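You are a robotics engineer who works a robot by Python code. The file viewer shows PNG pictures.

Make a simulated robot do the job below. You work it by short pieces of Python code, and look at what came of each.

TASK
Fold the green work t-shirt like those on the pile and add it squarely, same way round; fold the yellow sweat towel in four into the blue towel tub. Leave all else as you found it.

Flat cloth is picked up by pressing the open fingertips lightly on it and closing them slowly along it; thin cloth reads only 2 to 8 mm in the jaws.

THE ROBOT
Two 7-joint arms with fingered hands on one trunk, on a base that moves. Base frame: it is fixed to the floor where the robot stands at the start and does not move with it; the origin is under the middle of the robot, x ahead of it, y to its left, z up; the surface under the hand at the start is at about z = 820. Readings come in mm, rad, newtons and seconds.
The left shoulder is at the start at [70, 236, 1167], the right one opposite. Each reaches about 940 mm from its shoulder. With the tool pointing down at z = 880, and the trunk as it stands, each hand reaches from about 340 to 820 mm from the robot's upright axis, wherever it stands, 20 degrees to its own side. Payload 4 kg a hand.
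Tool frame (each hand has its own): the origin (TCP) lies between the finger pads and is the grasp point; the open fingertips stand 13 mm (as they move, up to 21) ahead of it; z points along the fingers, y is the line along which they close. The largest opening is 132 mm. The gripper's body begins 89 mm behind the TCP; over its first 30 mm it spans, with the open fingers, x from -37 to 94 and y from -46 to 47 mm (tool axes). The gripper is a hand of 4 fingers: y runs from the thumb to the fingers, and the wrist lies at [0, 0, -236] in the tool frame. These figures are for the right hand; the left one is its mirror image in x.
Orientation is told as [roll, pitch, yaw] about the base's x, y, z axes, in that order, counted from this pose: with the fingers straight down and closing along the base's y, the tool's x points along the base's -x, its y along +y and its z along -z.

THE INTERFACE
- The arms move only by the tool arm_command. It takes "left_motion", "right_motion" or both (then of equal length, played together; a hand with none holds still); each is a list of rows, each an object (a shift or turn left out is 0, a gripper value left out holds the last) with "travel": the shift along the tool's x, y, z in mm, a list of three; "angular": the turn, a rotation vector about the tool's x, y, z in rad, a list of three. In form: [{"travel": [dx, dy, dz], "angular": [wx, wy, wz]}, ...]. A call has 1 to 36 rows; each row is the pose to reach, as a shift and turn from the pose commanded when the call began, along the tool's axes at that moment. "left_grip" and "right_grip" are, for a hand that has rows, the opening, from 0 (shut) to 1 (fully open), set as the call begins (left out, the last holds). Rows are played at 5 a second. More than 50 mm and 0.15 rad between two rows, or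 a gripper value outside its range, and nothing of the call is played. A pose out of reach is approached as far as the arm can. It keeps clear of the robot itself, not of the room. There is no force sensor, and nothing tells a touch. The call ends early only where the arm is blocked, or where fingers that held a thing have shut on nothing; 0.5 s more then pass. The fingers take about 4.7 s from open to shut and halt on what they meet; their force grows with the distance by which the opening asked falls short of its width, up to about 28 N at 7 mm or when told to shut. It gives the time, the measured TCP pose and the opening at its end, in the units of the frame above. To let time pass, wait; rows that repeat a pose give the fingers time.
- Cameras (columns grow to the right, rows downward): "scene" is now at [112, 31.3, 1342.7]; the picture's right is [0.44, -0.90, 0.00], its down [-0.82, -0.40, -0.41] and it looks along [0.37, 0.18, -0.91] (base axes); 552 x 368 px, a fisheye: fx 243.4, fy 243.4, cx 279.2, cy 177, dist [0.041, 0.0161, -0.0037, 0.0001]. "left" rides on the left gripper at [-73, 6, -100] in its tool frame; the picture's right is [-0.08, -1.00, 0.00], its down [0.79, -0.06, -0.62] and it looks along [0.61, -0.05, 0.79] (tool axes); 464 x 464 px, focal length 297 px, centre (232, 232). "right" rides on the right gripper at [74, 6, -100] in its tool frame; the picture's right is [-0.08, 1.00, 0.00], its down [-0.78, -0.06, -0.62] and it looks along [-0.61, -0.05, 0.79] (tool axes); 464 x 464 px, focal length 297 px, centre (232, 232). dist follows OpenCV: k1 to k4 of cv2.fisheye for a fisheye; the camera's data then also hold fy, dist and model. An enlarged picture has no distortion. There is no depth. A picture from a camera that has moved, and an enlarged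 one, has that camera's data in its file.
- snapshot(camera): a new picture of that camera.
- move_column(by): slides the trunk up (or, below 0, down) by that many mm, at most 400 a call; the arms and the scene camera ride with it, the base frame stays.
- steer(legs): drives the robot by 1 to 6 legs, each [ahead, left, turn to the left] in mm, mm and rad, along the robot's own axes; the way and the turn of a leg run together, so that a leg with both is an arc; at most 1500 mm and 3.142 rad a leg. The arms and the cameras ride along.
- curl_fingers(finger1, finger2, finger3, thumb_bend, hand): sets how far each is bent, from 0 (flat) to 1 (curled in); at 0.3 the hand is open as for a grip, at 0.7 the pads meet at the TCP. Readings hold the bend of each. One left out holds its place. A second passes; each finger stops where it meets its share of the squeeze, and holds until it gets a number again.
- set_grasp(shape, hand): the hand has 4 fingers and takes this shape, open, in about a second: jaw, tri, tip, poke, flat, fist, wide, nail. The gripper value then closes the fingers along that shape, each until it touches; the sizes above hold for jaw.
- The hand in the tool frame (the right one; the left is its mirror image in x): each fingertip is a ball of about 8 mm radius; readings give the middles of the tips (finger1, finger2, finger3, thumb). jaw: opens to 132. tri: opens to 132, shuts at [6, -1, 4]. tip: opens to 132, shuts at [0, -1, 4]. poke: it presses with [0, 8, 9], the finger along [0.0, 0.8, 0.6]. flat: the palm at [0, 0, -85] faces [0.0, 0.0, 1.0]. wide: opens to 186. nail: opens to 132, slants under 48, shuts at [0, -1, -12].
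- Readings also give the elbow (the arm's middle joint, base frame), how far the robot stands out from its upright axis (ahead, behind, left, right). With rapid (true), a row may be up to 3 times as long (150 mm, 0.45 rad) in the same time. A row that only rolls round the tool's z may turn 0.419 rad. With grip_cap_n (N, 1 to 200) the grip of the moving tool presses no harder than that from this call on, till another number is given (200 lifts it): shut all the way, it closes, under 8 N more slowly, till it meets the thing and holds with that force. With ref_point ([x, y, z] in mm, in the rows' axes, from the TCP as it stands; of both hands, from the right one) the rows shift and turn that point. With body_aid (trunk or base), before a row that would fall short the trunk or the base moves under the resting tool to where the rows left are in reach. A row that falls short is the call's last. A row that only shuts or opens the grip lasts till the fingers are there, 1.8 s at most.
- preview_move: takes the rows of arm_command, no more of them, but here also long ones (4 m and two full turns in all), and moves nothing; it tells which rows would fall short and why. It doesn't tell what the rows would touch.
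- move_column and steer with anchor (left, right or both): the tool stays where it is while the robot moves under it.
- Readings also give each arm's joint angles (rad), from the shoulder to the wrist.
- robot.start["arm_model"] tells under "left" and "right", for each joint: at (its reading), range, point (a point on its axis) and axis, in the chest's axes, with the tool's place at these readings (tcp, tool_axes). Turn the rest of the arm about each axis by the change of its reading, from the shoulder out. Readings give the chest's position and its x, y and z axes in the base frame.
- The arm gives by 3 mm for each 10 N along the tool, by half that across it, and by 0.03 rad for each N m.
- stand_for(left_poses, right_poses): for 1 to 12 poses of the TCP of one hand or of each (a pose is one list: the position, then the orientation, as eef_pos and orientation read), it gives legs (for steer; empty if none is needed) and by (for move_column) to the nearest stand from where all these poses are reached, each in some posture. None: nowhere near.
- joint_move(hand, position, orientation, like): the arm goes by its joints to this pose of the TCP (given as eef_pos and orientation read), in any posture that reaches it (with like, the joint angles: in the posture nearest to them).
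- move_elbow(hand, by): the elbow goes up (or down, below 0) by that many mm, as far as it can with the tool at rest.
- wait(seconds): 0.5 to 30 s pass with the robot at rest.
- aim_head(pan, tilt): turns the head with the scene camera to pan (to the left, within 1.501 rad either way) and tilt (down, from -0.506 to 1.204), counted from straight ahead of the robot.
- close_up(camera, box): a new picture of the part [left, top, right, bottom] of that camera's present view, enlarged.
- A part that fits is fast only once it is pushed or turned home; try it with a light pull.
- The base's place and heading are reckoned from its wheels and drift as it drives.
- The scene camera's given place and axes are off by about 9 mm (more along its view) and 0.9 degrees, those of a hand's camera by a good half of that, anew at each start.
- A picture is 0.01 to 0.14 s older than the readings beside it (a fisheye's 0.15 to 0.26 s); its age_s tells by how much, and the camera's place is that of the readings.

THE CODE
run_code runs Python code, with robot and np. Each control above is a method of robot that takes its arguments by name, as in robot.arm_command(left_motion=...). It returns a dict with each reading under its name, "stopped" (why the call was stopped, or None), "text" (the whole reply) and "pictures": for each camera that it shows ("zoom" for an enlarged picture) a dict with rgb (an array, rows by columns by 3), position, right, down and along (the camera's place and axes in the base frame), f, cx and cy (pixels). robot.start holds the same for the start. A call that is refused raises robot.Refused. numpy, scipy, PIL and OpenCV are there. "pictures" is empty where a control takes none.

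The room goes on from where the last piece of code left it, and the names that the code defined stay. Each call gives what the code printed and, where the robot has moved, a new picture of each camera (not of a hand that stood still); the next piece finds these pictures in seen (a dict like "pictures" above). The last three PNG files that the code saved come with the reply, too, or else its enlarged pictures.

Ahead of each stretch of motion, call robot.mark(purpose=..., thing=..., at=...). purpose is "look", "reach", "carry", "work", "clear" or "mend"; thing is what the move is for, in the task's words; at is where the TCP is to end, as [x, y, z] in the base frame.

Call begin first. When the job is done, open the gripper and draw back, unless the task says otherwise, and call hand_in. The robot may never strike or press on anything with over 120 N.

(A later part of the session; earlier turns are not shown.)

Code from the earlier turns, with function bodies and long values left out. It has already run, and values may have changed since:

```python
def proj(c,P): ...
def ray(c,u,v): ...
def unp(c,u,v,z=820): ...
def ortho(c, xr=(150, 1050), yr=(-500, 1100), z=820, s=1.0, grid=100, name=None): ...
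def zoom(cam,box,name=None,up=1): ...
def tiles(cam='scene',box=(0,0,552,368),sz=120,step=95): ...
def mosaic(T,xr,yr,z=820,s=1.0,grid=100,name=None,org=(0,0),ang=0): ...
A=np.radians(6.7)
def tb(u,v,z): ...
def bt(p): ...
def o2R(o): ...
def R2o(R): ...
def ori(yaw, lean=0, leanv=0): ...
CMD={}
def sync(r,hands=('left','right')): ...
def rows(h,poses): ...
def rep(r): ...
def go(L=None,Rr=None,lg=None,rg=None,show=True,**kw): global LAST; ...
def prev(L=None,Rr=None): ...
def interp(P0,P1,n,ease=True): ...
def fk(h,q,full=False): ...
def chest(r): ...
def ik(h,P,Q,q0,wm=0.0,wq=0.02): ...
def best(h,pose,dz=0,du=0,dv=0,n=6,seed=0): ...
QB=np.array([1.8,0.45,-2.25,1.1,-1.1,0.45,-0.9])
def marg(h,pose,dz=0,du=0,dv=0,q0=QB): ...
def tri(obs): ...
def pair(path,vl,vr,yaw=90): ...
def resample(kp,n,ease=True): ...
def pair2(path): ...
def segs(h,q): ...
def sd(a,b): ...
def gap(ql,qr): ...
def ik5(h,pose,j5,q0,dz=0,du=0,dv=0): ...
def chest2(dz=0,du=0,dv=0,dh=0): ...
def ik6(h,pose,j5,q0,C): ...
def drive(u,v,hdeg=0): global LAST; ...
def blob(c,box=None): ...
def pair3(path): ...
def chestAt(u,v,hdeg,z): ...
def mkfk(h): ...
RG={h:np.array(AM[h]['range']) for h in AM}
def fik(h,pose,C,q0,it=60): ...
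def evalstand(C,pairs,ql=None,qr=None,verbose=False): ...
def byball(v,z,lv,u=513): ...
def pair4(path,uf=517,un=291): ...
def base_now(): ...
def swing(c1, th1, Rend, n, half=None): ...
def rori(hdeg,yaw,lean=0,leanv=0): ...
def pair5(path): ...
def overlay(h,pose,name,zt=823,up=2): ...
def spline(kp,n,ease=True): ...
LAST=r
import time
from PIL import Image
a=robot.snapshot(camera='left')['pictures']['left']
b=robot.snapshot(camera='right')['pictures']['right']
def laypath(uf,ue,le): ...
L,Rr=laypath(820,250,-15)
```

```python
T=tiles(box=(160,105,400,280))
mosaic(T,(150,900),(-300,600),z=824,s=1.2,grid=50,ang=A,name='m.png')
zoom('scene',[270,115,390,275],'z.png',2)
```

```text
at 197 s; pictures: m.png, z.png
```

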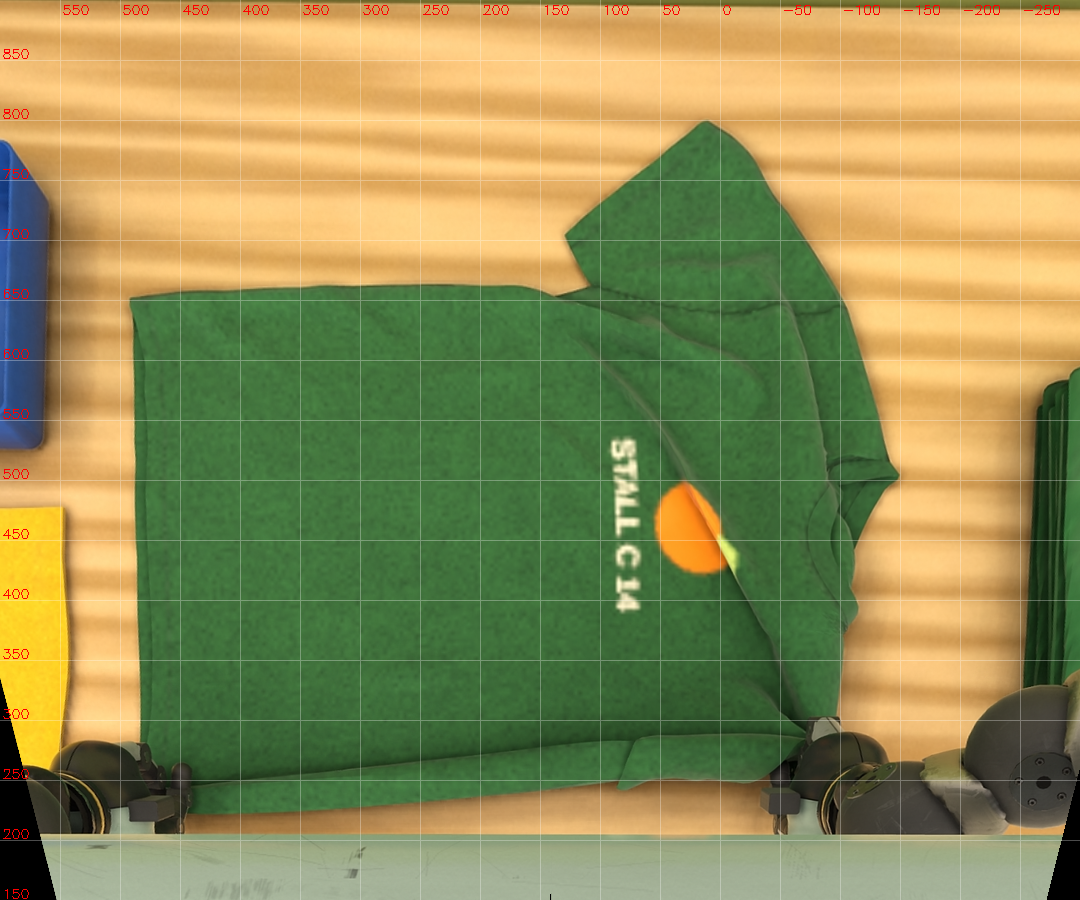

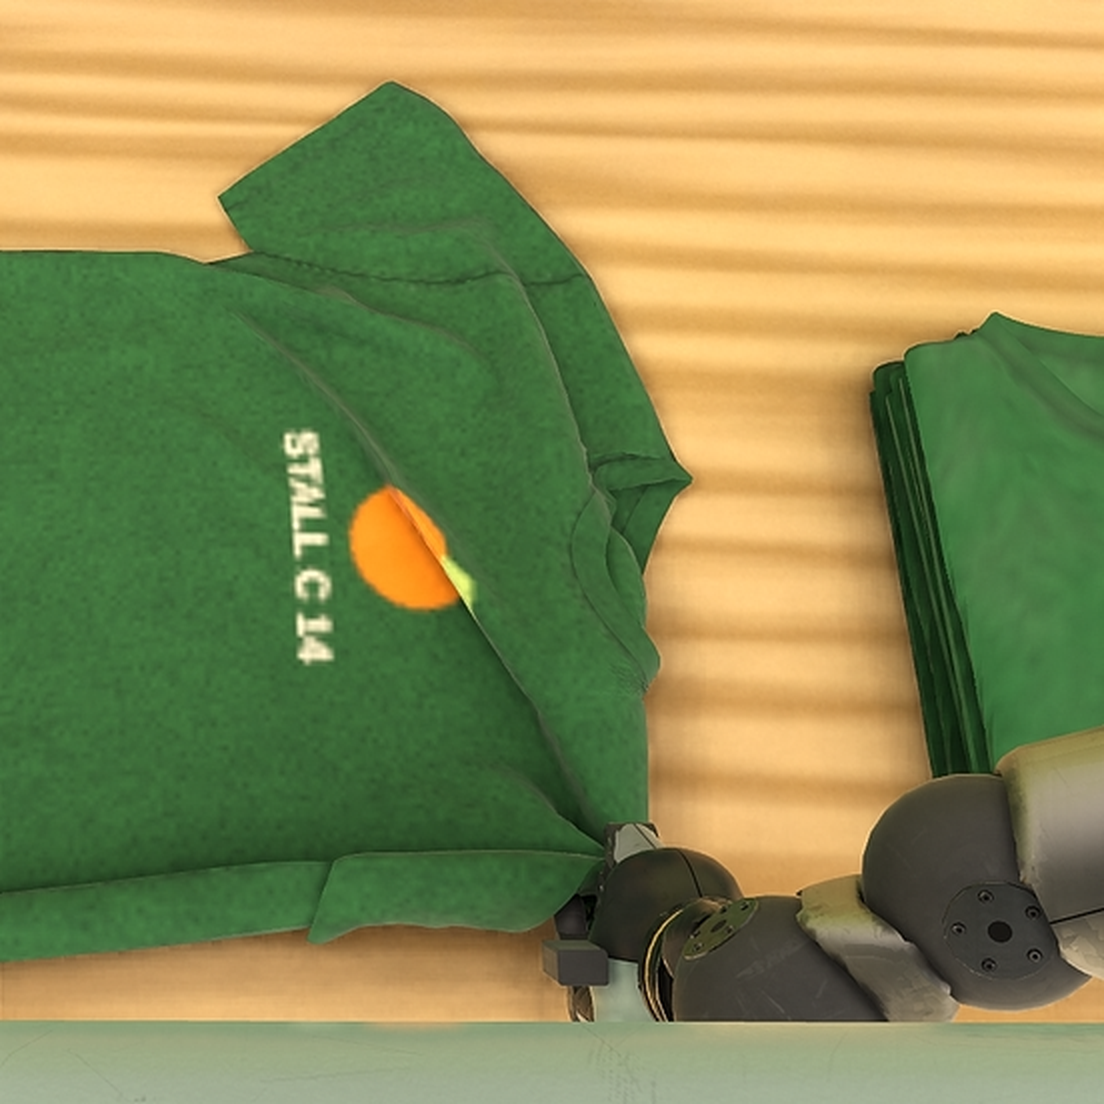

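```python
zoom('scene',[180,135,250,205],'z1.png',2)
zoom('scene',[245,115,325,195],'z2.png',2)
zoom('scene',[165,205,265,275],'z3.png',2)
```

```text
at 197 s; pictures: z1.png, z2.png, z3.png
```

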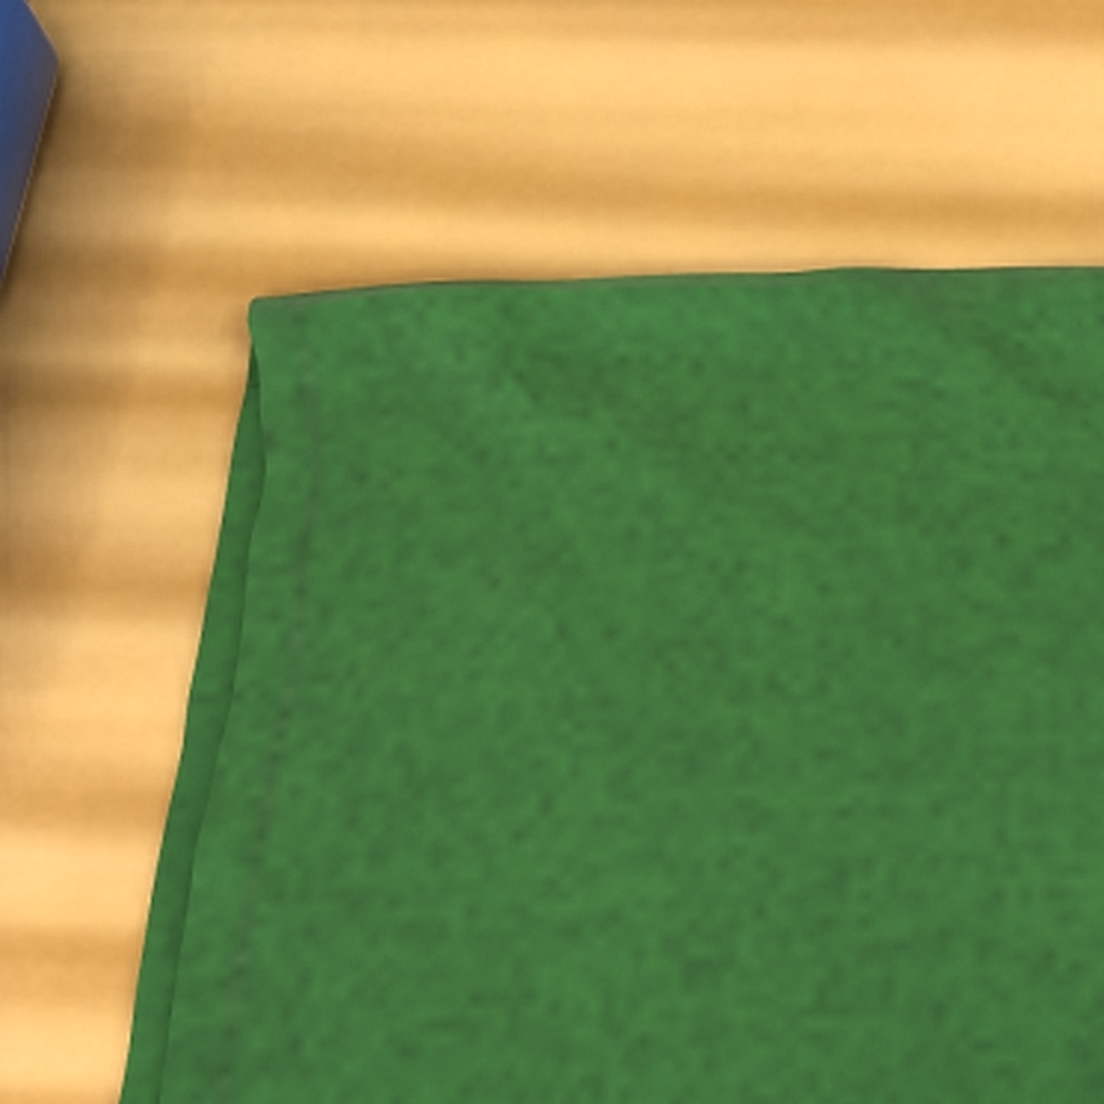

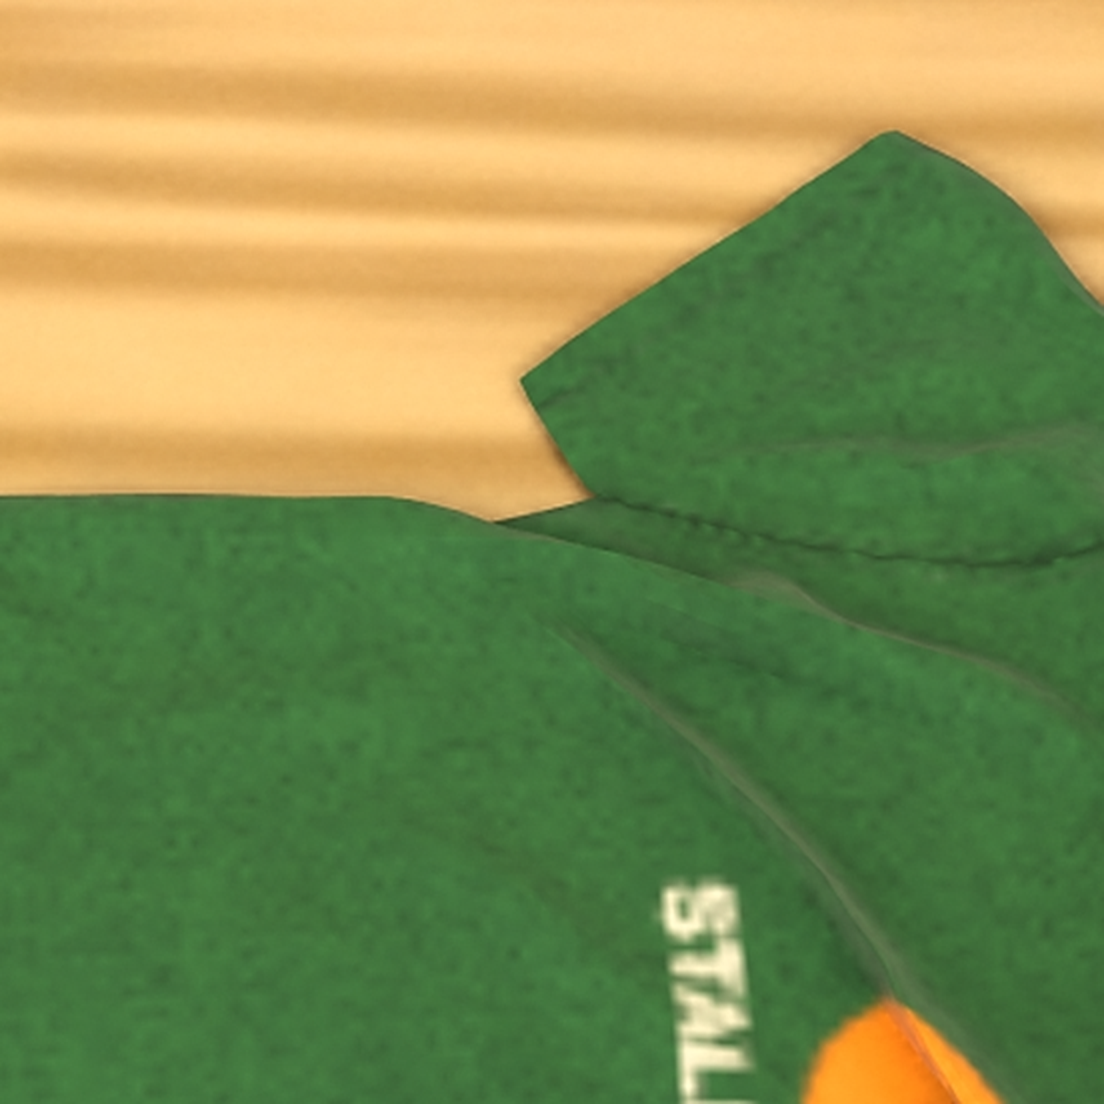

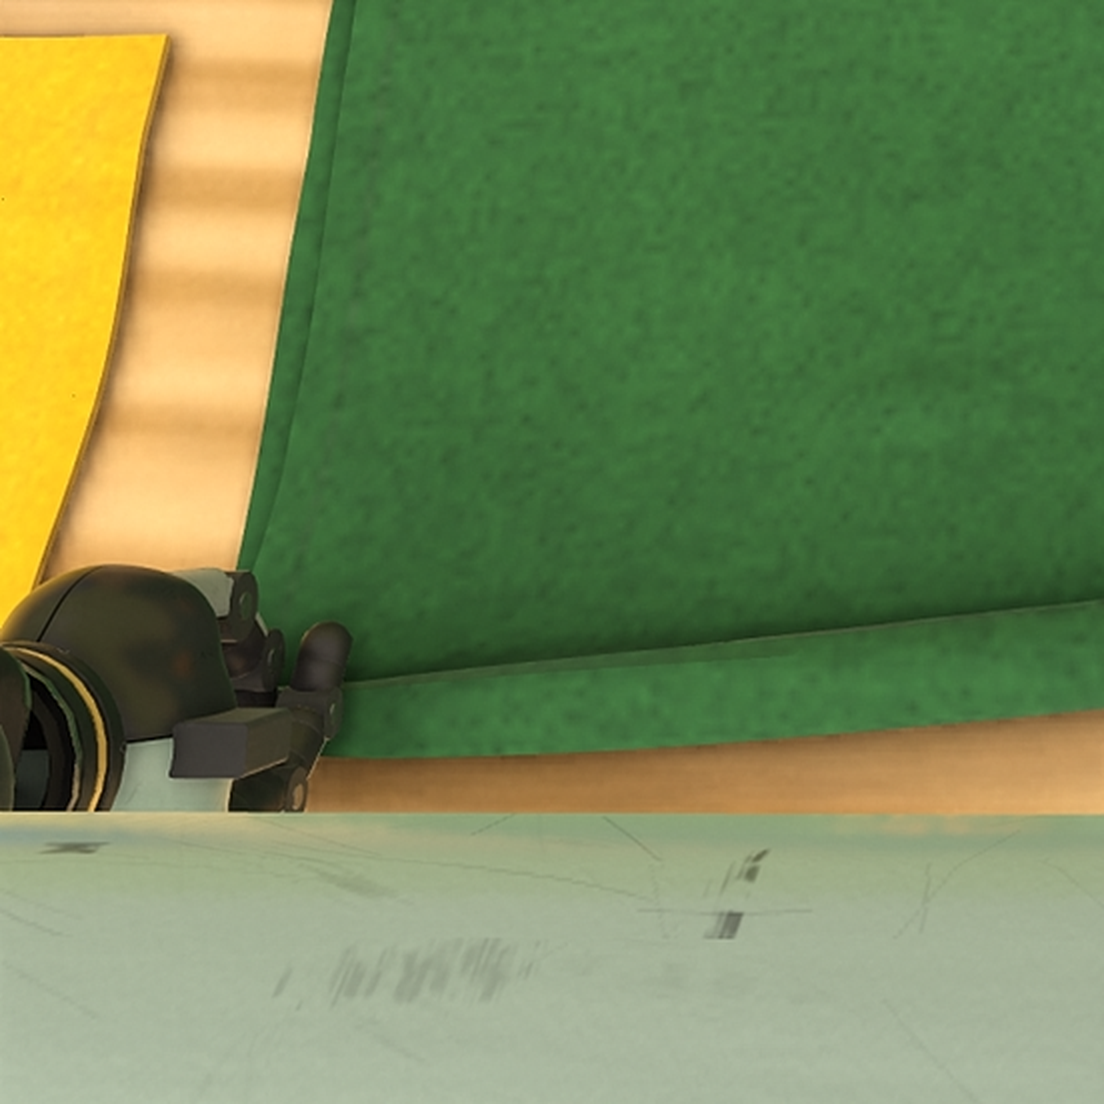

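```python
zoom('right',[0,60,300,360],'z1.png',2)
zoom('scene',[315,175,385,275],'z2.png',2)
zoom('right',[160,150,464,464],'z3.png',2)
```

```text
at 197 s; pictures: z1.png, z2.png, z3.png
```

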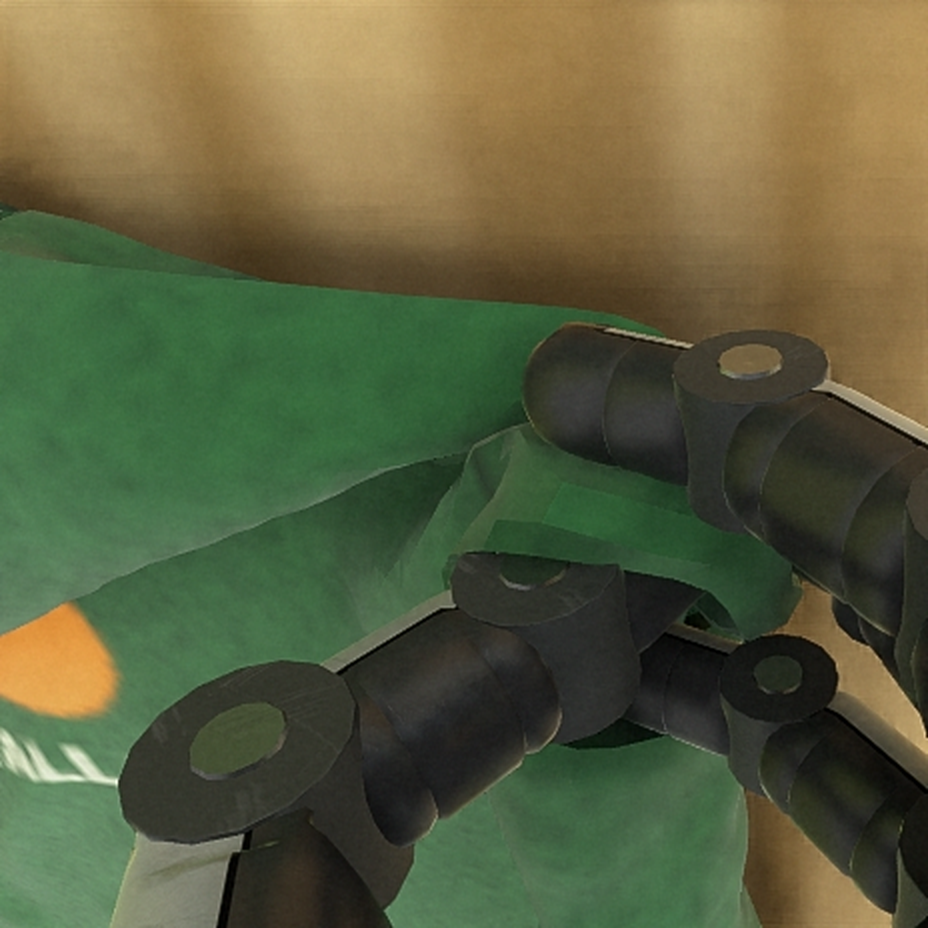

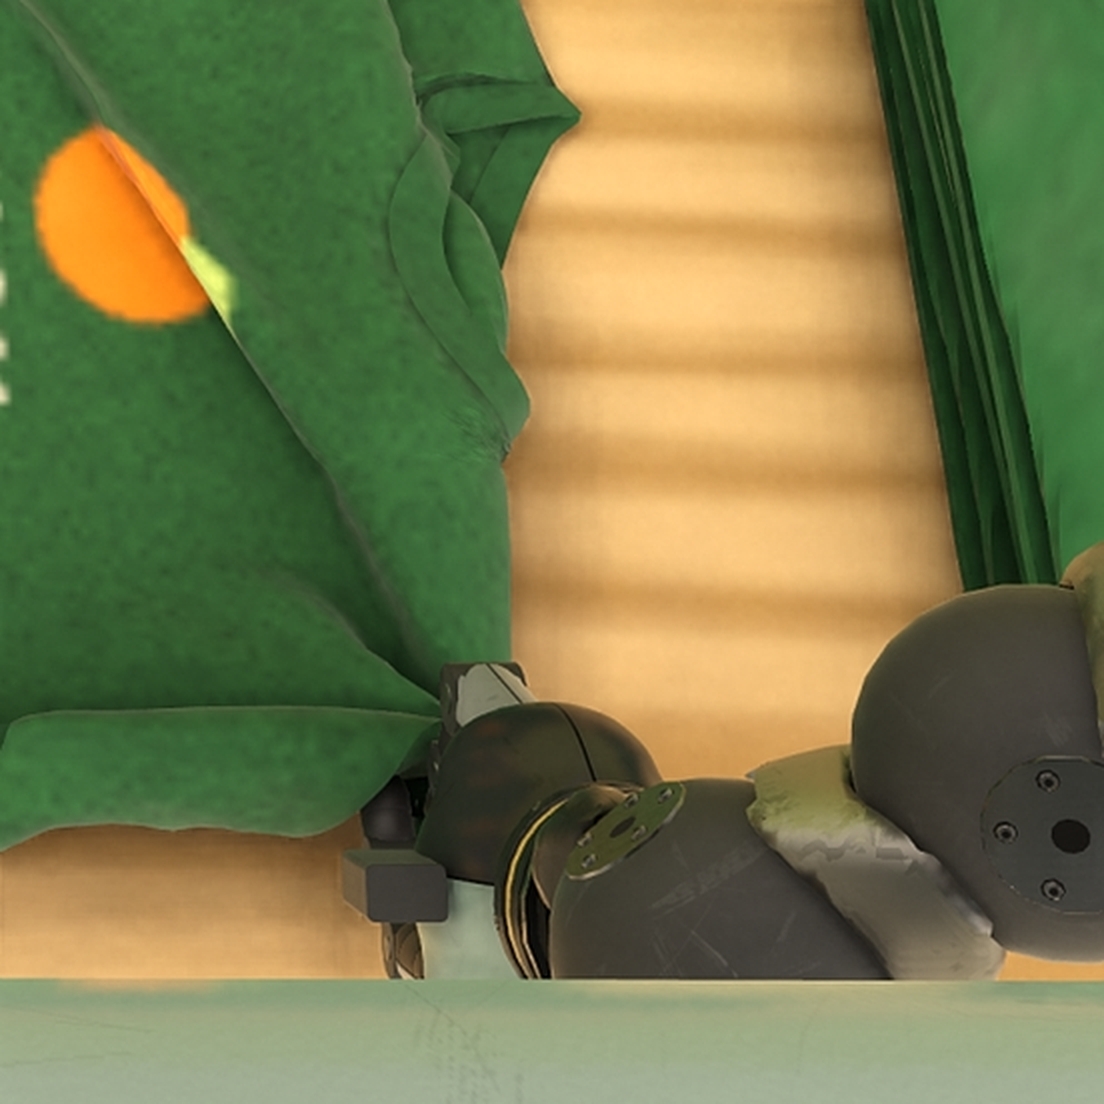

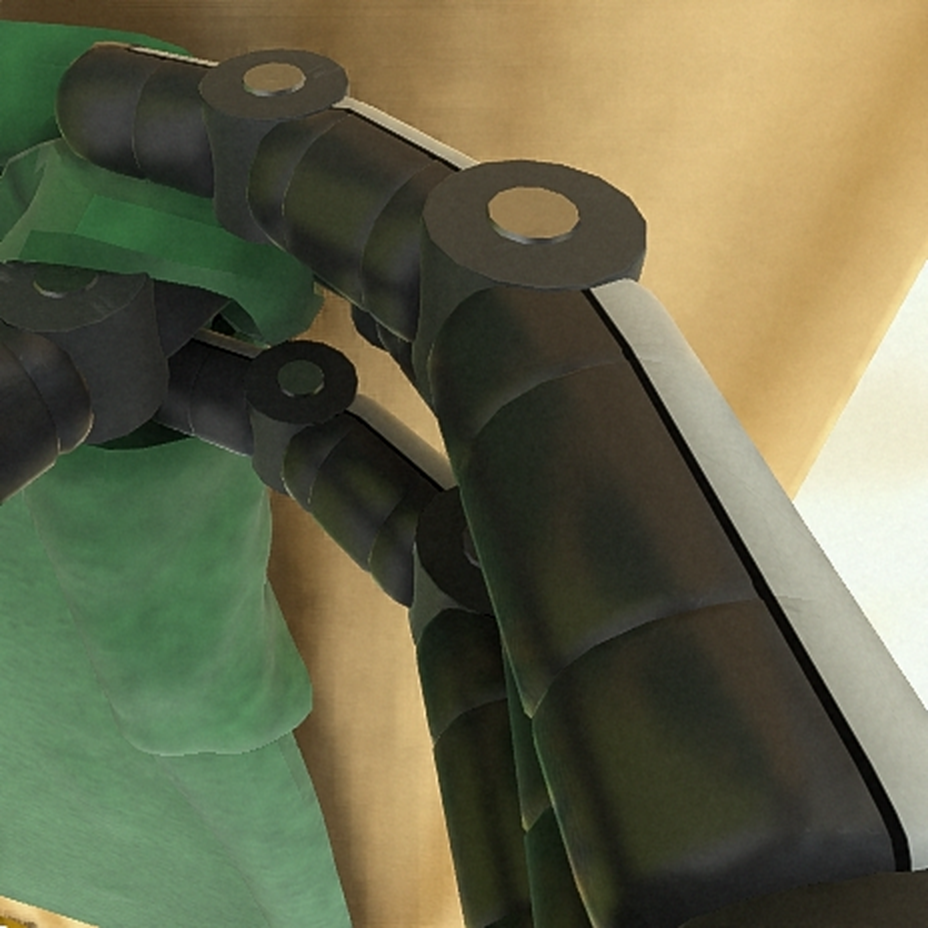

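```python
def relpath(h,du,dv,lean1,n0=9,n1=6,z1=980,yaw=90):
    p=bt(CMD[h][0]);out=[]
    for i in range(1,n0+1): out.append((tb(p[0],p[1],p[2]+14*(i/n0)**2),CMD[h][1]))
    out+=interp(out[-1],(tb(p[0]+du,p[1]+dv,z1),ori(yaw,lean1)),n1)
    return out
L=relpath('left',60,-20,-10);Rr=relpath('right',20,-60,-10)
pv=prev(L,Rr)
if 'every row' in pv['text']:
    robot.mark(purpose='clear',thing='green work t-shirt',at=[float(x) for x in L[-1][0]])
    r=go(L,Rr,lg=0.45,rg=0.45)
    T=tiles(box=(160,105,400,280))
    mosaic(T,(150,900),(-300,600),z=824,s=1.2,grid=50,ang=A,name='m.png')
```

```text
every row is in reach
left fingertips at the last pose, as now bent (base frame): [[265.0, 509.0, 984.0], [235.0, 482.0, 966.0], [269.0, 463.0, 984.0], [246.0, 483.0, 980.0]]
right fingertips at the last pose, as now bent (base frame): [[296.0, -99.0, 982.0], [275.0, -79.0, 969.0], [290.0, -54.0, 983.0], [289.0, -77.0, 980.0]]
t 202.4 stopped None
left uvz [309.4 450.8 979.2] err [-0.6 -1.2 -0.8] rot [-0.002  0.002  0.001] w 59.2 bend [0.52, 0.52, 0.52, 0.52]
   tips [[-23.3, 37.4, 5.3], [-0.6, 36.5, 4.5], [22.8, 37.8, 4.7], [0.0, -38.9, 4.1]] j [1.101, 1.332, -1.826, 2.374, -0.967, -0.707, -0.737]
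right uvz [ 270.9 -110.6  978.3] err [ 0.9 -1.6 -1.7] rot [ 0.003 -0.001  0.005] w 59.7 bend [0.52, 0.52, 0.52, 0.52]
   tips [[23.1, 38.1, 4.9], [0.0, 37.8, 5.1], [-23.0, 37.5, 5.4], [0.4, -39.9, 3.2]] j [1.124, 1.14, -1.946, 2.47, -1.07, -0.881, -0.431]
at 202 s; pictures: scene, right, left, m.png
```

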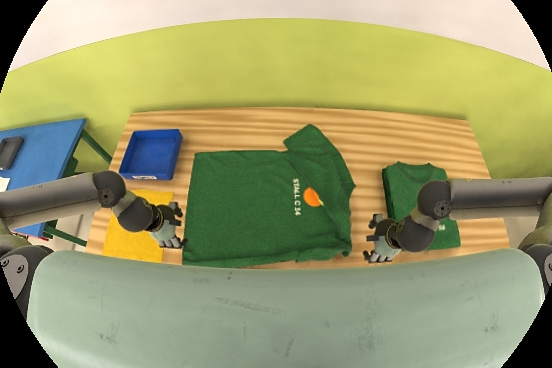

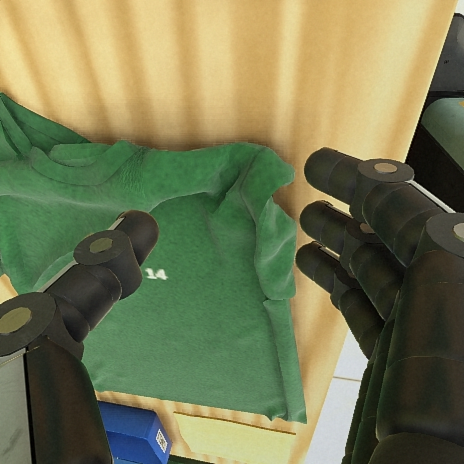

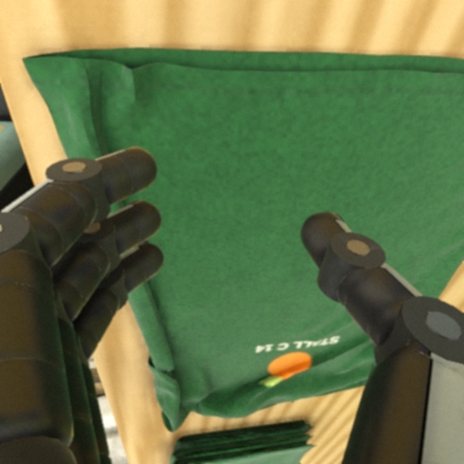

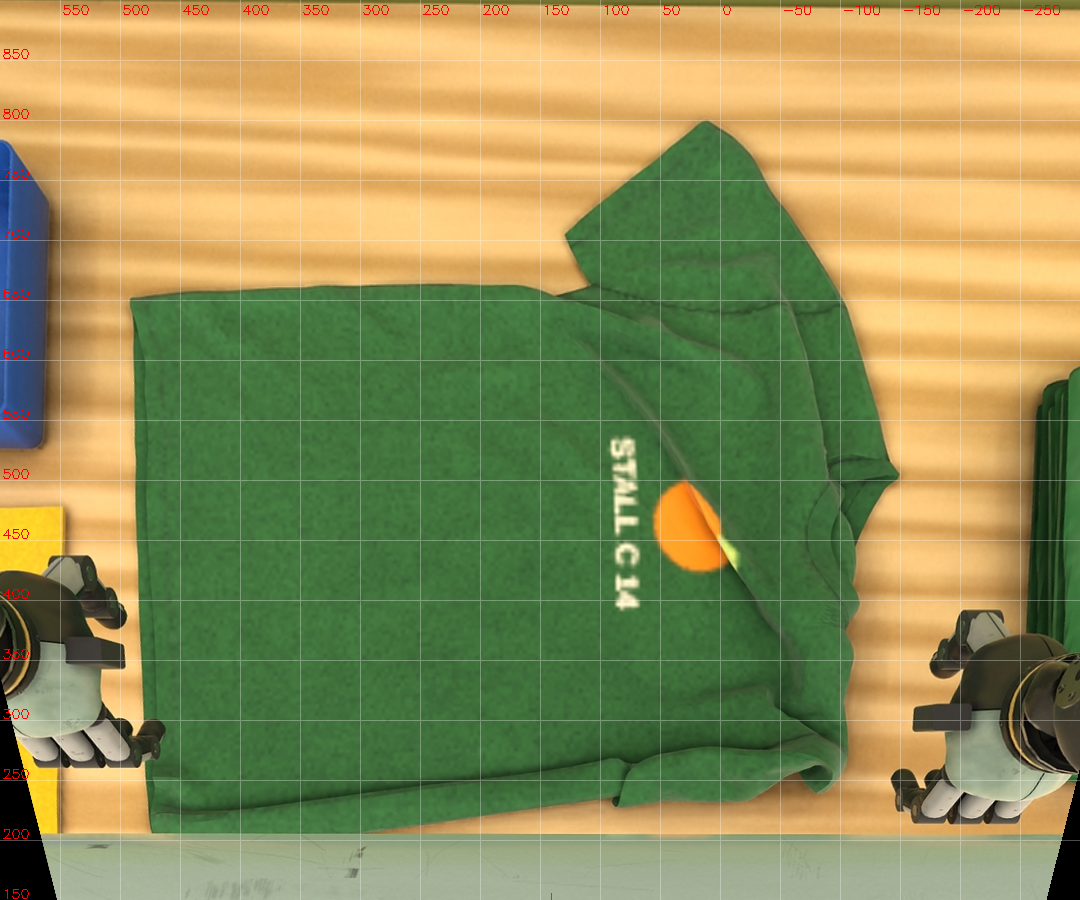

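```python
zoom('right',[60,100,320,310],'z1.png',2)
zoom('scene',[310,205,370,270],'z2.png',2)
zoom('scene',[310,140,370,210],'z3.png',2)
```

```text
at 202 s; pictures: z1.png, z2.png, z3.png
```

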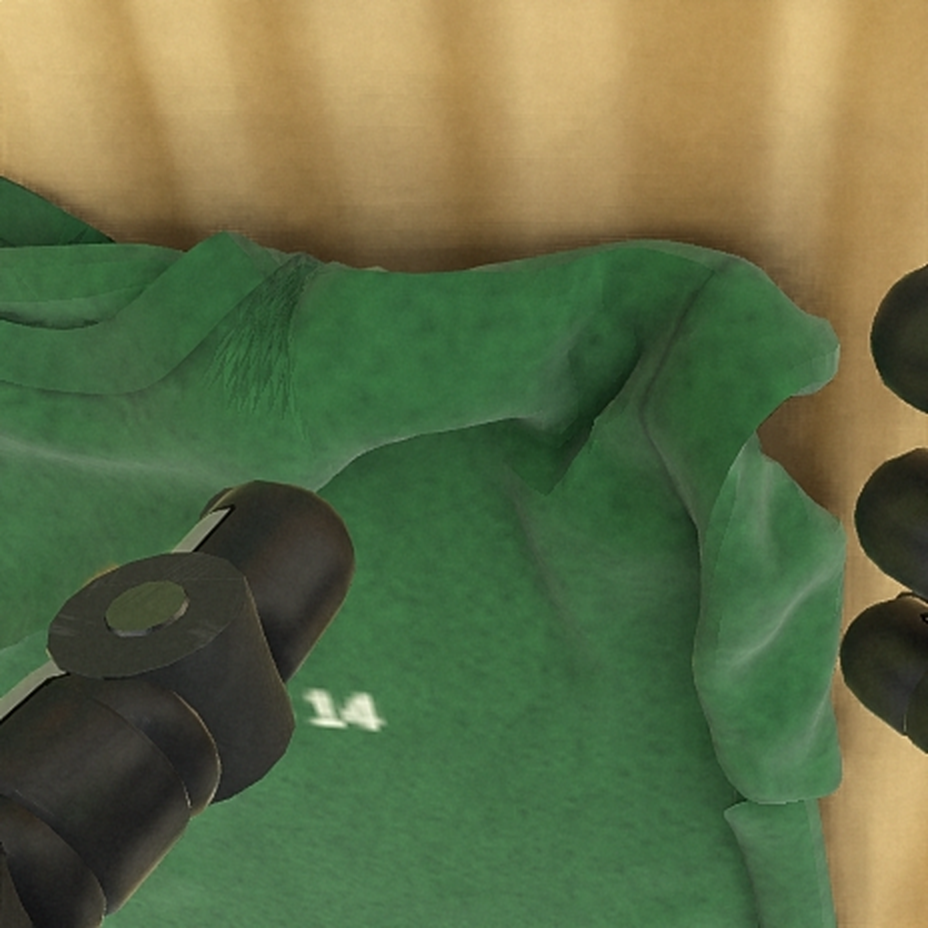

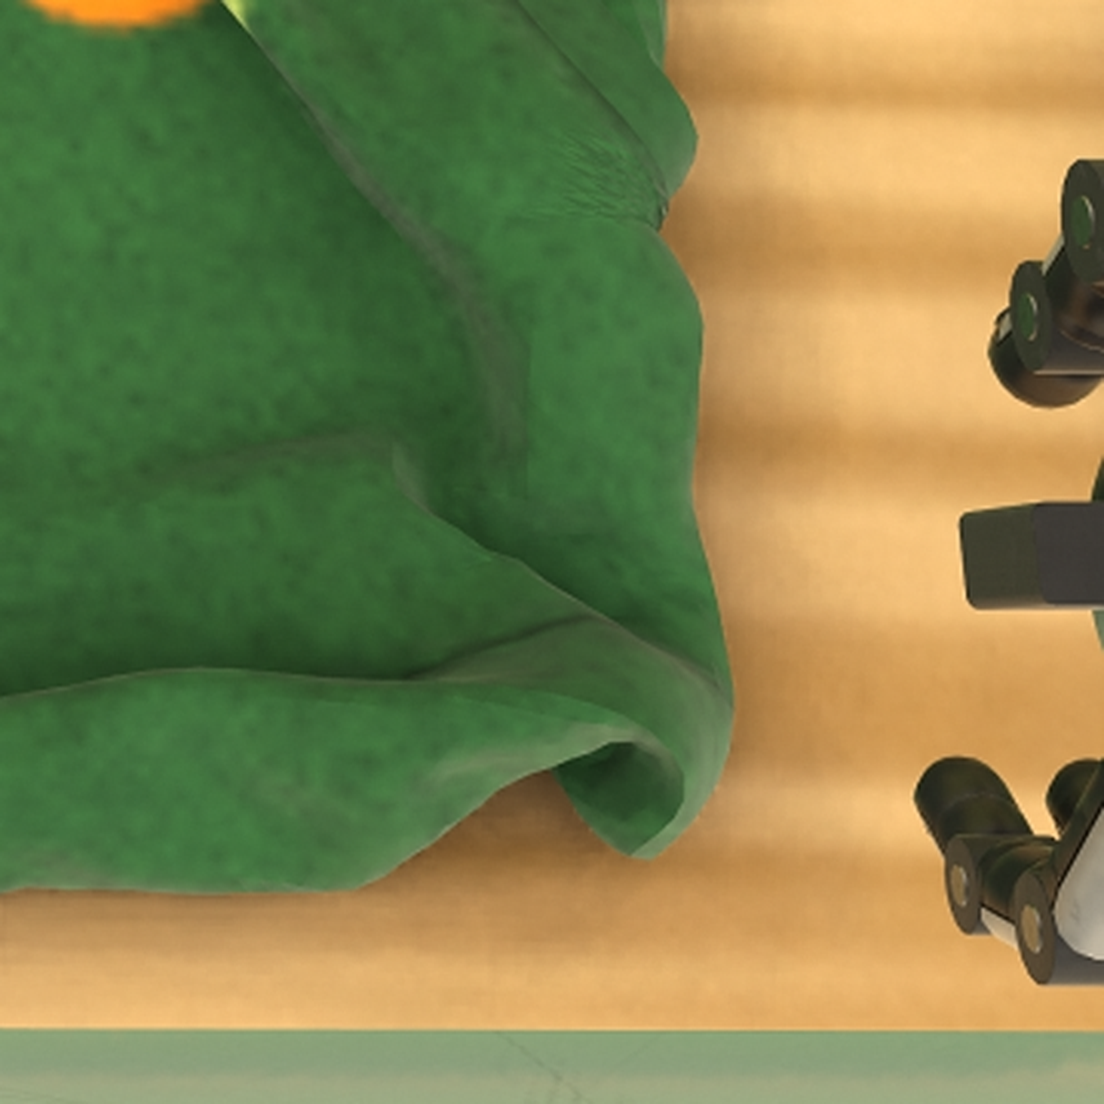

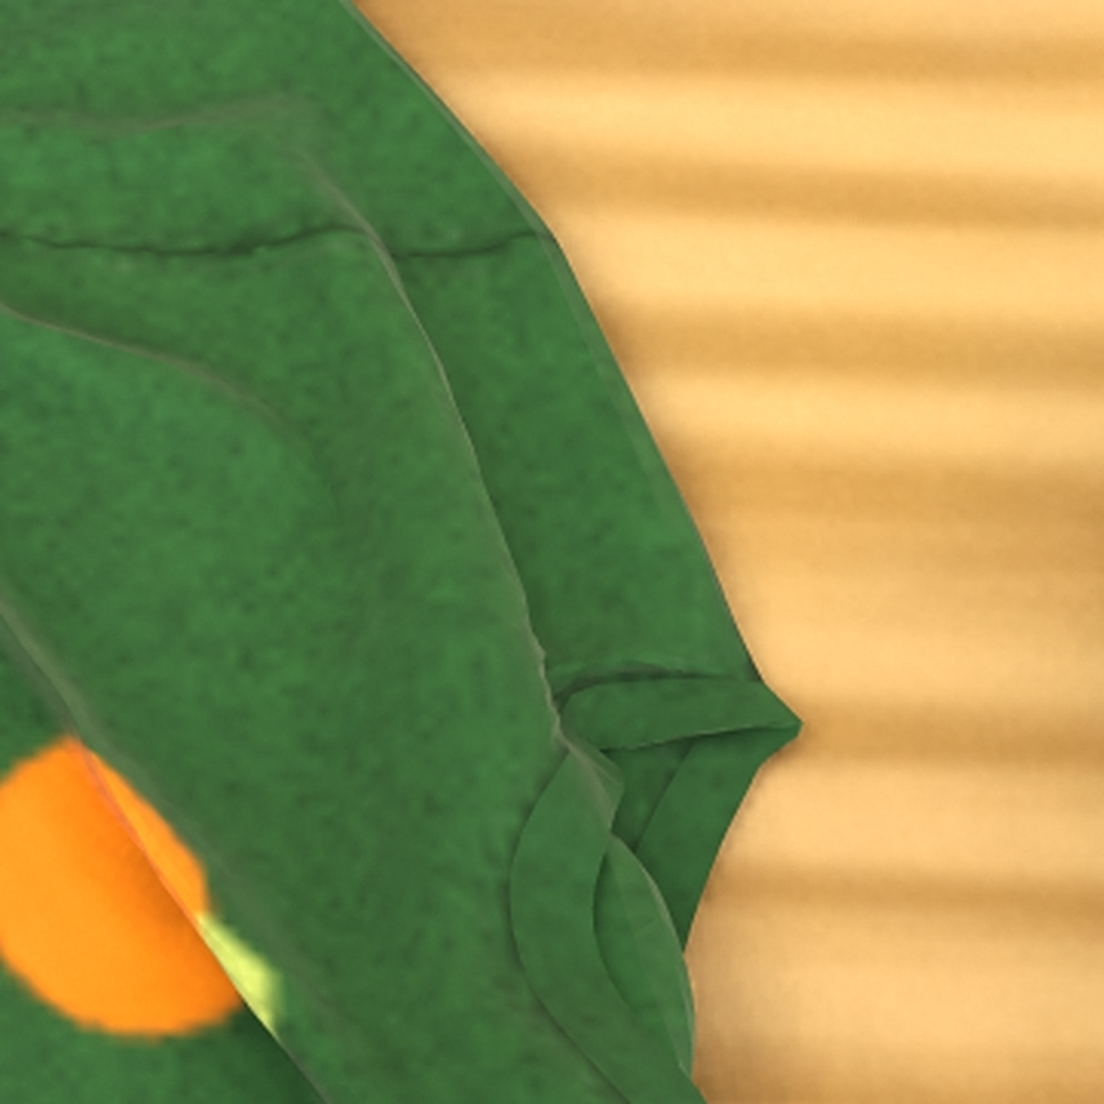

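```python
print(QB)
def P_(u,v,z,yaw,lean=0,leanv=0): return (tb(u,v,z),ori(yaw,lean,leanv))
pairs=[(P_(618,-80,900,17),P_(393,-5,900,0)),(P_(618,-80,835,17),P_(393,-5,835,0)),(P_(618,-60,1000,17),P_(393,15,1005,0)),(P_(655,30,870,17),P_(430,105,845,0)),(P_(655,30,870,17),P_(290,10,835,-20)),(P_(655,30,1200,10),P_(290,10,1200,-10))]
res=[]
t0=time.time()
for hd in(-30,-40,-50):
  for bv in(200,280,360):
    for bz in(1457,1380):
        E,M,G=evalstand(chestAt(-5,bv,hd,bz),pairs)
        res.append((hd,bv,bz,round(E,1),round(M,2),round(G)))
for x in res: print(x)
print(time.time()-t0)
```

```text
[ 1.8   0.45 -2.25  1.1  -1.1   0.45 -0.9 ]
(-30, 200, 1457, np.float64(206.2), np.float64(0.0), 98)
(-30, 200, 1380, np.float64(168.4), np.float64(0.0), 93)
(-30, 280, 1457, np.float64(323.2), np.float64(0.0), 123)
(-30, 280, 1380, np.float64(307.6), np.float64(0.0), 107)
(-30, 360, 1457, np.float64(325.4), np.float64(0.0), 142)
(-30, 360, 1380, np.float64(301.5), np.float64(0.0), 153)
(-40, 200, 1457, np.float64(128.3), np.float64(0.0), 111)
(-40, 200, 1380, np.float64(49.7), np.float64(0.0), 144)
(-40, 280, 1457, np.float64(247.5), np.float64(0.0), 136)
(-40, 280, 1380, np.float64(100.6), np.float64(0.0), 98)
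(-40, 360, 1457, np.float64(309.5), np.float64(0.0), 154)
(-40, 360, 1380, np.float64(282.4), np.float64(0.0), 149)
(-50, 200, 1457, np.float64(144.4), np.float64(0.0), 182)
(-50, 200, 1380, np.float64(200.2), np.float64(0.0), 184)
(-50, 280, 1457, np.float64(198.7), np.float64(0.0), 119)
(-50, 280, 1380, np.float64(111.2), np.float64(0.0), 123)
(-50, 360, 1457, np.float64(269.4), np.float64(0.0), 150)
(-50, 360, 1380, np.float64(226.7), np.float64(0.0), 112)
1.335824728012085
at 202 s; pictures: none, as the robot has not moved
```

```python
print(RG['left'])
res=[]
for hd in(-30,-40,-50,-60):
  for bv in(40,100,160,220):
    for bz in(1380,1300,1220):
        E,M,G=evalstand(chestAt(-5,bv,hd,bz),pairs)
        res.append((hd,bv,bz,round(float(E),1),round(float(M),2),round(G)))
for x in sorted(res,key=lambda x:(x[3]>3,-x[4]))[:20]: print(x)
```

```text
[[-1.15192  2.96706]
 [-0.40143  2.56563]
 [-2.56563  2.56563]
 [ 0.03491  2.51327]
 [-1.46608  1.46608]
 [-2.00713  2.00713]
 [-3.00197  3.00197]]
(-30, 160, 1300, 0.0, 0.06, 147)
(-30, 160, 1380, 0.0, 0.05, 108)
(-30, 40, 1380, 199.7, 0.0, 172)
(-30, 40, 1300, 179.3, 0.0, 183)
(-30, 40, 1220, 160.4, 0.0, 172)
(-30, 100, 1380, 77.7, 0.0, 157)
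(-30, 100, 1300, 64.1, 0.0, 172)
(-30, 100, 1220, 53.2, 0.0, 170)
(-30, 160, 1220, 49.2, 0.0, 157)
(-30, 220, 1380, 94.0, 0.0, 89)
(-30, 220, 1300, 57.6, 0.0, 91)
(-30, 220, 1220, 166.5, 0.0, 110)
(-40, 40, 1380, 61.8, 0.0, 195)
(-40, 40, 1300, 58.0, 0.0, 196)
(-40, 40, 1220, 47.2, 0.0, 198)
(-40, 100, 1380, 216.6, 0.0, 184)
(-40, 100, 1300, 199.2, 0.0, 194)
(-40, 100, 1220, 180.1, 0.0, 187)
(-40, 160, 1380, 117.3, 0.0, 169)
(-40, 160, 1300, 99.0, 0.0, 183)
at 202 s; pictures: none, as the robot has not moved
```

```python
def table_(pairs,stands):
    for (bu,bv,hd,bz) in stands:
        C=chestAt(bu,bv,hd,bz);s='';ql=QB;qr=QB
        for pl,pr in pairs:
            ql2,el,ml=fik('left',pl,C,ql);qr2,er,mr=fik('right',pr,C,qr);g=gap(ql2,qr2)[0]
            if el<3: ql=ql2
            if er<3: qr=qr2
            s+=' | %3d %.2f %3d %.2f g%3d'%(el,ml,er,mr,g)
        print((bu,bv,hd,bz),s)
table_(pairs,[(-5,bv,hd,bz) for hd in(-22,-30,-40) for bv in(100,160,220,280) for bz in(1380,1300)])
```

```text
(-5, 100, -22, 1380)  |   0 0.37   0 0.35 g138 |   0 0.23   0 0.35 g106 |   0 0.38   0 0.32 g159 |   0 0.45   0 0.06 g152 |   0 0.44   0 0.38 g290 |   0 0.25   0 0.29 g258
(-5, 100, -22, 1300)  |   0 0.37   0 0.36 g152 |   0 0.39   0 0.35 g142 |   0 0.35   0 0.35 g162 |   0 0.40   0 0.06 g160 |   0 0.40   0 0.35 g295 |   0 0.15   0 0.36 g239
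(-5, 160, -22, 1380)  |  33 0.00   0 0.43 g 84 | 220 0.00   0 0.45 g 91 |   0 0.29   0 0.45 g132 |   0 0.41   0 0.20 g129 |   0 0.40   0 0.42 g266 |   0 0.23   0 0.21 g270
(-5, 160, -22, 1300)  |   0 0.17   0 0.44 g109 |   0 0.02   0 0.44 g 90 |   0 0.31   0 0.46 g139 |   0 0.38   0 0.21 g145 |   0 0.38   0 0.42 g285 |   0 0.09   0 0.29 g233
(-5, 220, -22, 1380)  | 302 0.00   0 0.43 g103 | 331 0.00   0 0.46 g113 |  70 0.00   0 0.44 g 82 |  82 0.00   0 0.33 g 89 |  82 0.00   0 0.43 g225 |   0 0.12   0 0.17 g246
(-5, 220, -22, 1300)  | 174 0.00   0 0.43 g 90 | 281 0.00   0 0.44 g 99 |  19 0.00   0 0.45 g 94 |   0 0.25   0 0.34 g103 |   0 0.25   0 0.41 g245 |  79 0.00   0 0.25 g208
(-5, 280, -22, 1380)  | 293 0.00   0 0.43 g146 | 315 0.00   0 0.47 g150 | 265 0.00   0 0.42 g132 | 301 0.00   0 0.46 g101 | 301 0.00   0 0.46 g249 | 122 0.00   0 0.16 g221
(-5, 280, -22, 1300)  | 258 0.00   0 0.42 g151 | 283 0.00   0 0.43 g148 | 225 0.00   0 0.42 g126 | 177 0.00   0 0.44 g 81 | 177 0.00   0 0.41 g225 | 183 0.00   0 0.25 g207
(-5, 100, -30, 1380)  |   0 0.43   0 0.22 g170 |   0 0.46   0 0.22 g157 |   0 0.38   0 0.19 g183 |   0 0.46  77 0.00 g180 |   0 0.47   0 0.28 g314 |   0 0.22   0 0.39 g254
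(-5, 100, -30, 1300)  |   0 0.39   0 0.23 g178 |   0 0.42   0 0.22 g172 |   0 0.34   0 0.21 g184 |   0 0.40  64 0.00 g173 |   0 0.40   0 0.25 g295 |   0 0.14   0 0.46 g246
(-5, 160, -30, 1380)  |   0 0.39   0 0.34 g143 |   0 0.19   0 0.34 g108 |   0 0.37   0 0.32 g168 |   0 0.45   0 0.05 g163 |   0 0.45   0 0.41 g305 |   0 0.24   0 0.32 g287
(-5, 160, -30, 1300)  |   0 0.36   0 0.35 g158 |   0 0.39   0 0.34 g147 |   0 0.34   0 0.34 g169 |   0 0.40   0 0.06 g171 |   0 0.40   0 0.40 g313 |   0 0.14   0 0.39 g264
(-5, 220, -30, 1380)  |  94 0.00   0 0.43 g 89 | 262 0.00   0 0.45 g109 |   0 0.32   0 0.44 g134 |   0 0.41   0 0.18 g138 |   0 0.41   0 0.43 g282 |   0 0.22   0 0.28 g282
(-5, 220, -30, 1300)  |   0 0.14   0 0.44 g106 |  57 0.00   0 0.44 g 91 |   0 0.29   0 0.46 g141 |   0 0.38   0 0.19 g154 |   0 0.38   0 0.43 g299 |   0 0.06   0 0.36 g247
(-5, 280, -30, 1380)  | 307 0.00   0 0.43 g107 | 323 0.00   0 0.46 g120 | 135 0.00   0 0.44 g 87 | 104 0.00   0 0.30 g 94 | 104 0.00   0 0.45 g240 |   0 0.06   0 0.28 g253
(-5, 280, -30, 1300)  | 237 0.00   0 0.43 g 94 | 303 0.00   0 0.44 g108 |  92 0.00   0 0.45 g 92 |   0 0.20   0 0.31 g105 |   0 0.20   0 0.42 g255 | 117 0.00   0 0.36 g215
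(-5, 100, -40, 1380)  |   0 0.45   0 0.04 g192 |   0 0.47   0 0.05 g184 |   0 0.36   0 0.01 g203 |   0 0.47 216 0.00 g242 |   0 0.48   0 0.16 g324 |   0 0.13   0 0.26 g233
(-5, 100, -40, 1300)  |   0 0.38   0 0.05 g199 |   0 0.43   0 0.04 g194 |   0 0.30   0 0.03 g196 |   0 0.39 199 0.00 g210 |   0 0.39   0 0.12 g280 |   0 0.06   0 0.32 g231
(-5, 160, -40, 1380)  |   0 0.43   0 0.16 g181 |   0 0.47   0 0.16 g169 |   0 0.37   0 0.14 g194 |   0 0.46 117 0.00 g209 |   0 0.48   0 0.28 g329 |   0 0.18   0 0.39 g278
(-5, 160, -40, 1300)  |   0 0.38   0 0.17 g189 |   0 0.42   0 0.17 g183 |   0 0.32   0 0.16 g194 |   0 0.40  99 0.00 g194 |   0 0.39   0 0.26 g317 |   0 0.11   0 0.45 g273
(-5, 220, -40, 1380)  |   0 0.40   0 0.27 g154 |   0 0.23   0 0.26 g119 |   0 0.36   0 0.25 g178 |   0 0.46  16 0.00 g178 |   0 0.46   0 0.40 g323 |   0 0.21   0 0.43 g308
(-5, 220, -40, 1300)  |   0 0.36   0 0.29 g168 |   0 0.39   0 0.28 g158 |   0 0.32   0 0.27 g179 |   0 0.39   5 0.00 g182 |   0 0.39   0 0.39 g328 |   0 0.11   0 0.46 g281
(-5, 280, -40, 1380)  | 100 0.00   0 0.37 g 98 | 261 0.00   0 0.35 g122 |   0 0.31   0 0.36 g142 |   0 0.43   0 0.09 g152 |   0 0.42   0 0.43 g302 |   0 0.20   0 0.43 g295
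(-5, 280, -40, 1300)  |   0 0.11   0 0.38 g112 |  66 0.00   0 0.37 g 99 |   0 0.27   0 0.37 g148 |   0 0.38   0 0.11 g166 |   0 0.38   0 0.44 g315 |   0 0.04   0 0.44 g263
at 202 s; pictures: none, as the robot has not moved
```

```python
pairs=[(P_(618,-95,900,17),P_(398,15,900,0)),(P_(618,-85,835,17),P_(398,15,835,0)),(P_(612,-135,1010,17),P_(392,-50,1030,0)),(P_(640,0,880,17),P_(418,85,850,0)),(P_(640,0,880,17),P_(280,-30,835,-20)),(P_(660,30,1120,10),P_(310,-50,1120,-5))]
table_(pairs,[(bu,bv,hd,bz) for bu in(0,) for hd in(-22,-27) for bv in(70,100,130) for bz in(1457,1400,1340)])
```

```text
(0, 70, -22, 1457)  |   0 0.31   0 0.25 g112 |  75 0.00   0 0.25 g 91 |   0 0.33   0 0.40 g130 |   0 0.46   0 0.06 g159 |   0 0.48   0 0.39 g297 |   0 0.35   0 0.33 g310
(0, 70, -22, 1400)  |   0 0.42   0 0.24 g134 |   0 0.34   0 0.25 g118 |   0 0.36   0 0.41 g141 |   0 0.46   0 0.06 g162 |   0 0.46   0 0.40 g304 |   0 0.31   0 0.29 g308
(0, 70, -22, 1340)  |   0 0.40   0 0.24 g144 |   0 0.42   0 0.24 g139 |   0 0.35   0 0.43 g146 |   0 0.42   0 0.06 g168 |   0 0.42   0 0.39 g309 |   0 0.28   0 0.28 g306
(0, 100, -22, 1457)  |   0 0.02   0 0.31 g 86 | 226 0.00   0 0.31 g 98 |   0 0.18   0 0.44 g101 |   0 0.46   0 0.13 g147 |   0 0.48   0 0.41 g288 |   0 0.35   0 0.29 g318
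(0, 100, -22, 1400)  |   0 0.29   0 0.31 g112 |   0 0.09   0 0.31 g 91 |   0 0.25   0 0.45 g122 |   0 0.45   0 0.13 g157 |   0 0.45   0 0.41 g299 |   0 0.32   0 0.25 g318
(0, 100, -22, 1340)  |   0 0.37   0 0.31 g130 |   0 0.33   0 0.31 g121 |   0 0.27   0 0.46 g130 |   0 0.42   0 0.13 g163 |   0 0.42   0 0.41 g304 |   0 0.28   0 0.24 g307
(0, 130, -22, 1457)  | 165 0.00   0 0.38 g 80 | 297 0.00   0 0.37 g101 |  34 0.00   0 0.44 g 74 |   0 0.32   0 0.20 g127 |   0 0.32   0 0.43 g267 |   0 0.35   0 0.27 g314
(0, 130, -22, 1400)  |   0 0.08   0 0.38 g 81 | 143 0.00   0 0.37 g 81 |   0 0.08   0 0.45 g 91 |   0 0.43   0 0.20 g147 |   0 0.43   0 0.42 g291 |   0 0.32   0 0.23 g315
(0, 130, -22, 1340)  |   0 0.22   0 0.38 g104 |   0 0.15   0 0.37 g 90 |   0 0.12   0 0.46 g105 |   0 0.41   0 0.20 g156 |   0 0.41   0 0.41 g298 |   0 0.28   0 0.22 g304
(0, 70, -27, 1457)  |   0 0.45   0 0.16 g142 |   0 0.36   0 0.17 g121 |   0 0.40   0 0.31 g153 |   0 0.46  15 0.00 g189 |   0 0.48   0 0.39 g313 |   0 0.33   0 0.39 g303
(0, 70, -27, 1400)  |   0 0.44   0 0.16 g154 |   0 0.47   0 0.17 g145 |   0 0.38   0 0.32 g161 |   0 0.46  24 0.00 g174 |   0 0.47   0 0.36 g317 |   0 0.30   0 0.36 g301
(0, 70, -27, 1340)  |   0 0.41   0 0.16 g162 |   0 0.45   0 0.16 g158 |   0 0.36   0 0.34 g164 |   0 0.43  24 0.00 g175 |   0 0.43   0 0.33 g320 |   0 0.26   0 0.35 g301
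(0, 100, -27, 1457)  |   0 0.37   0 0.23 g122 |  38 0.00   0 0.23 g 94 |   0 0.37   0 0.38 g138 |   0 0.46   0 0.04 g169 |   0 0.48   0 0.39 g309 |   0 0.34   0 0.36 g322
(0, 100, -27, 1400)  |   0 0.42   0 0.23 g142 |   0 0.41   0 0.23 g128 |   0 0.36   0 0.39 g148 |   0 0.46   0 0.04 g170 |   0 0.46   0 0.41 g314 |   0 0.31   0 0.32 g320
(0, 100, -27, 1340)  |   0 0.40   0 0.23 g152 |   0 0.43   0 0.23 g147 |   0 0.35   0 0.41 g153 |   0 0.42   0 0.04 g175 |   0 0.42   0 0.40 g317 |   0 0.27   0 0.32 g316
(0, 130, -27, 1457)  |   0 0.08   0 0.29 g 92 | 205 0.00   0 0.29 g 99 |   0 0.23   0 0.44 g110 |   0 0.47   0 0.11 g157 |   0 0.48   0 0.40 g302 |   0 0.34   0 0.34 g326
(0, 130, -27, 1400)  |   0 0.35   0 0.29 g121 |   0 0.15   0 0.29 g 98 |   0 0.30   0 0.45 g129 |   0 0.46   0 0.11 g164 |   0 0.45   0 0.42 g309 |   0 0.31   0 0.30 g324
(0, 130, -27, 1340)  |   0 0.38   0 0.29 g138 |   0 0.39   0 0.29 g130 |   0 0.32   0 0.46 g137 |   0 0.42   0 0.11 g171 |   0 0.42   0 0.41 g313 |   0 0.28   0 0.29 g314
at 202 s; pictures: none, as the robot has not moved
```

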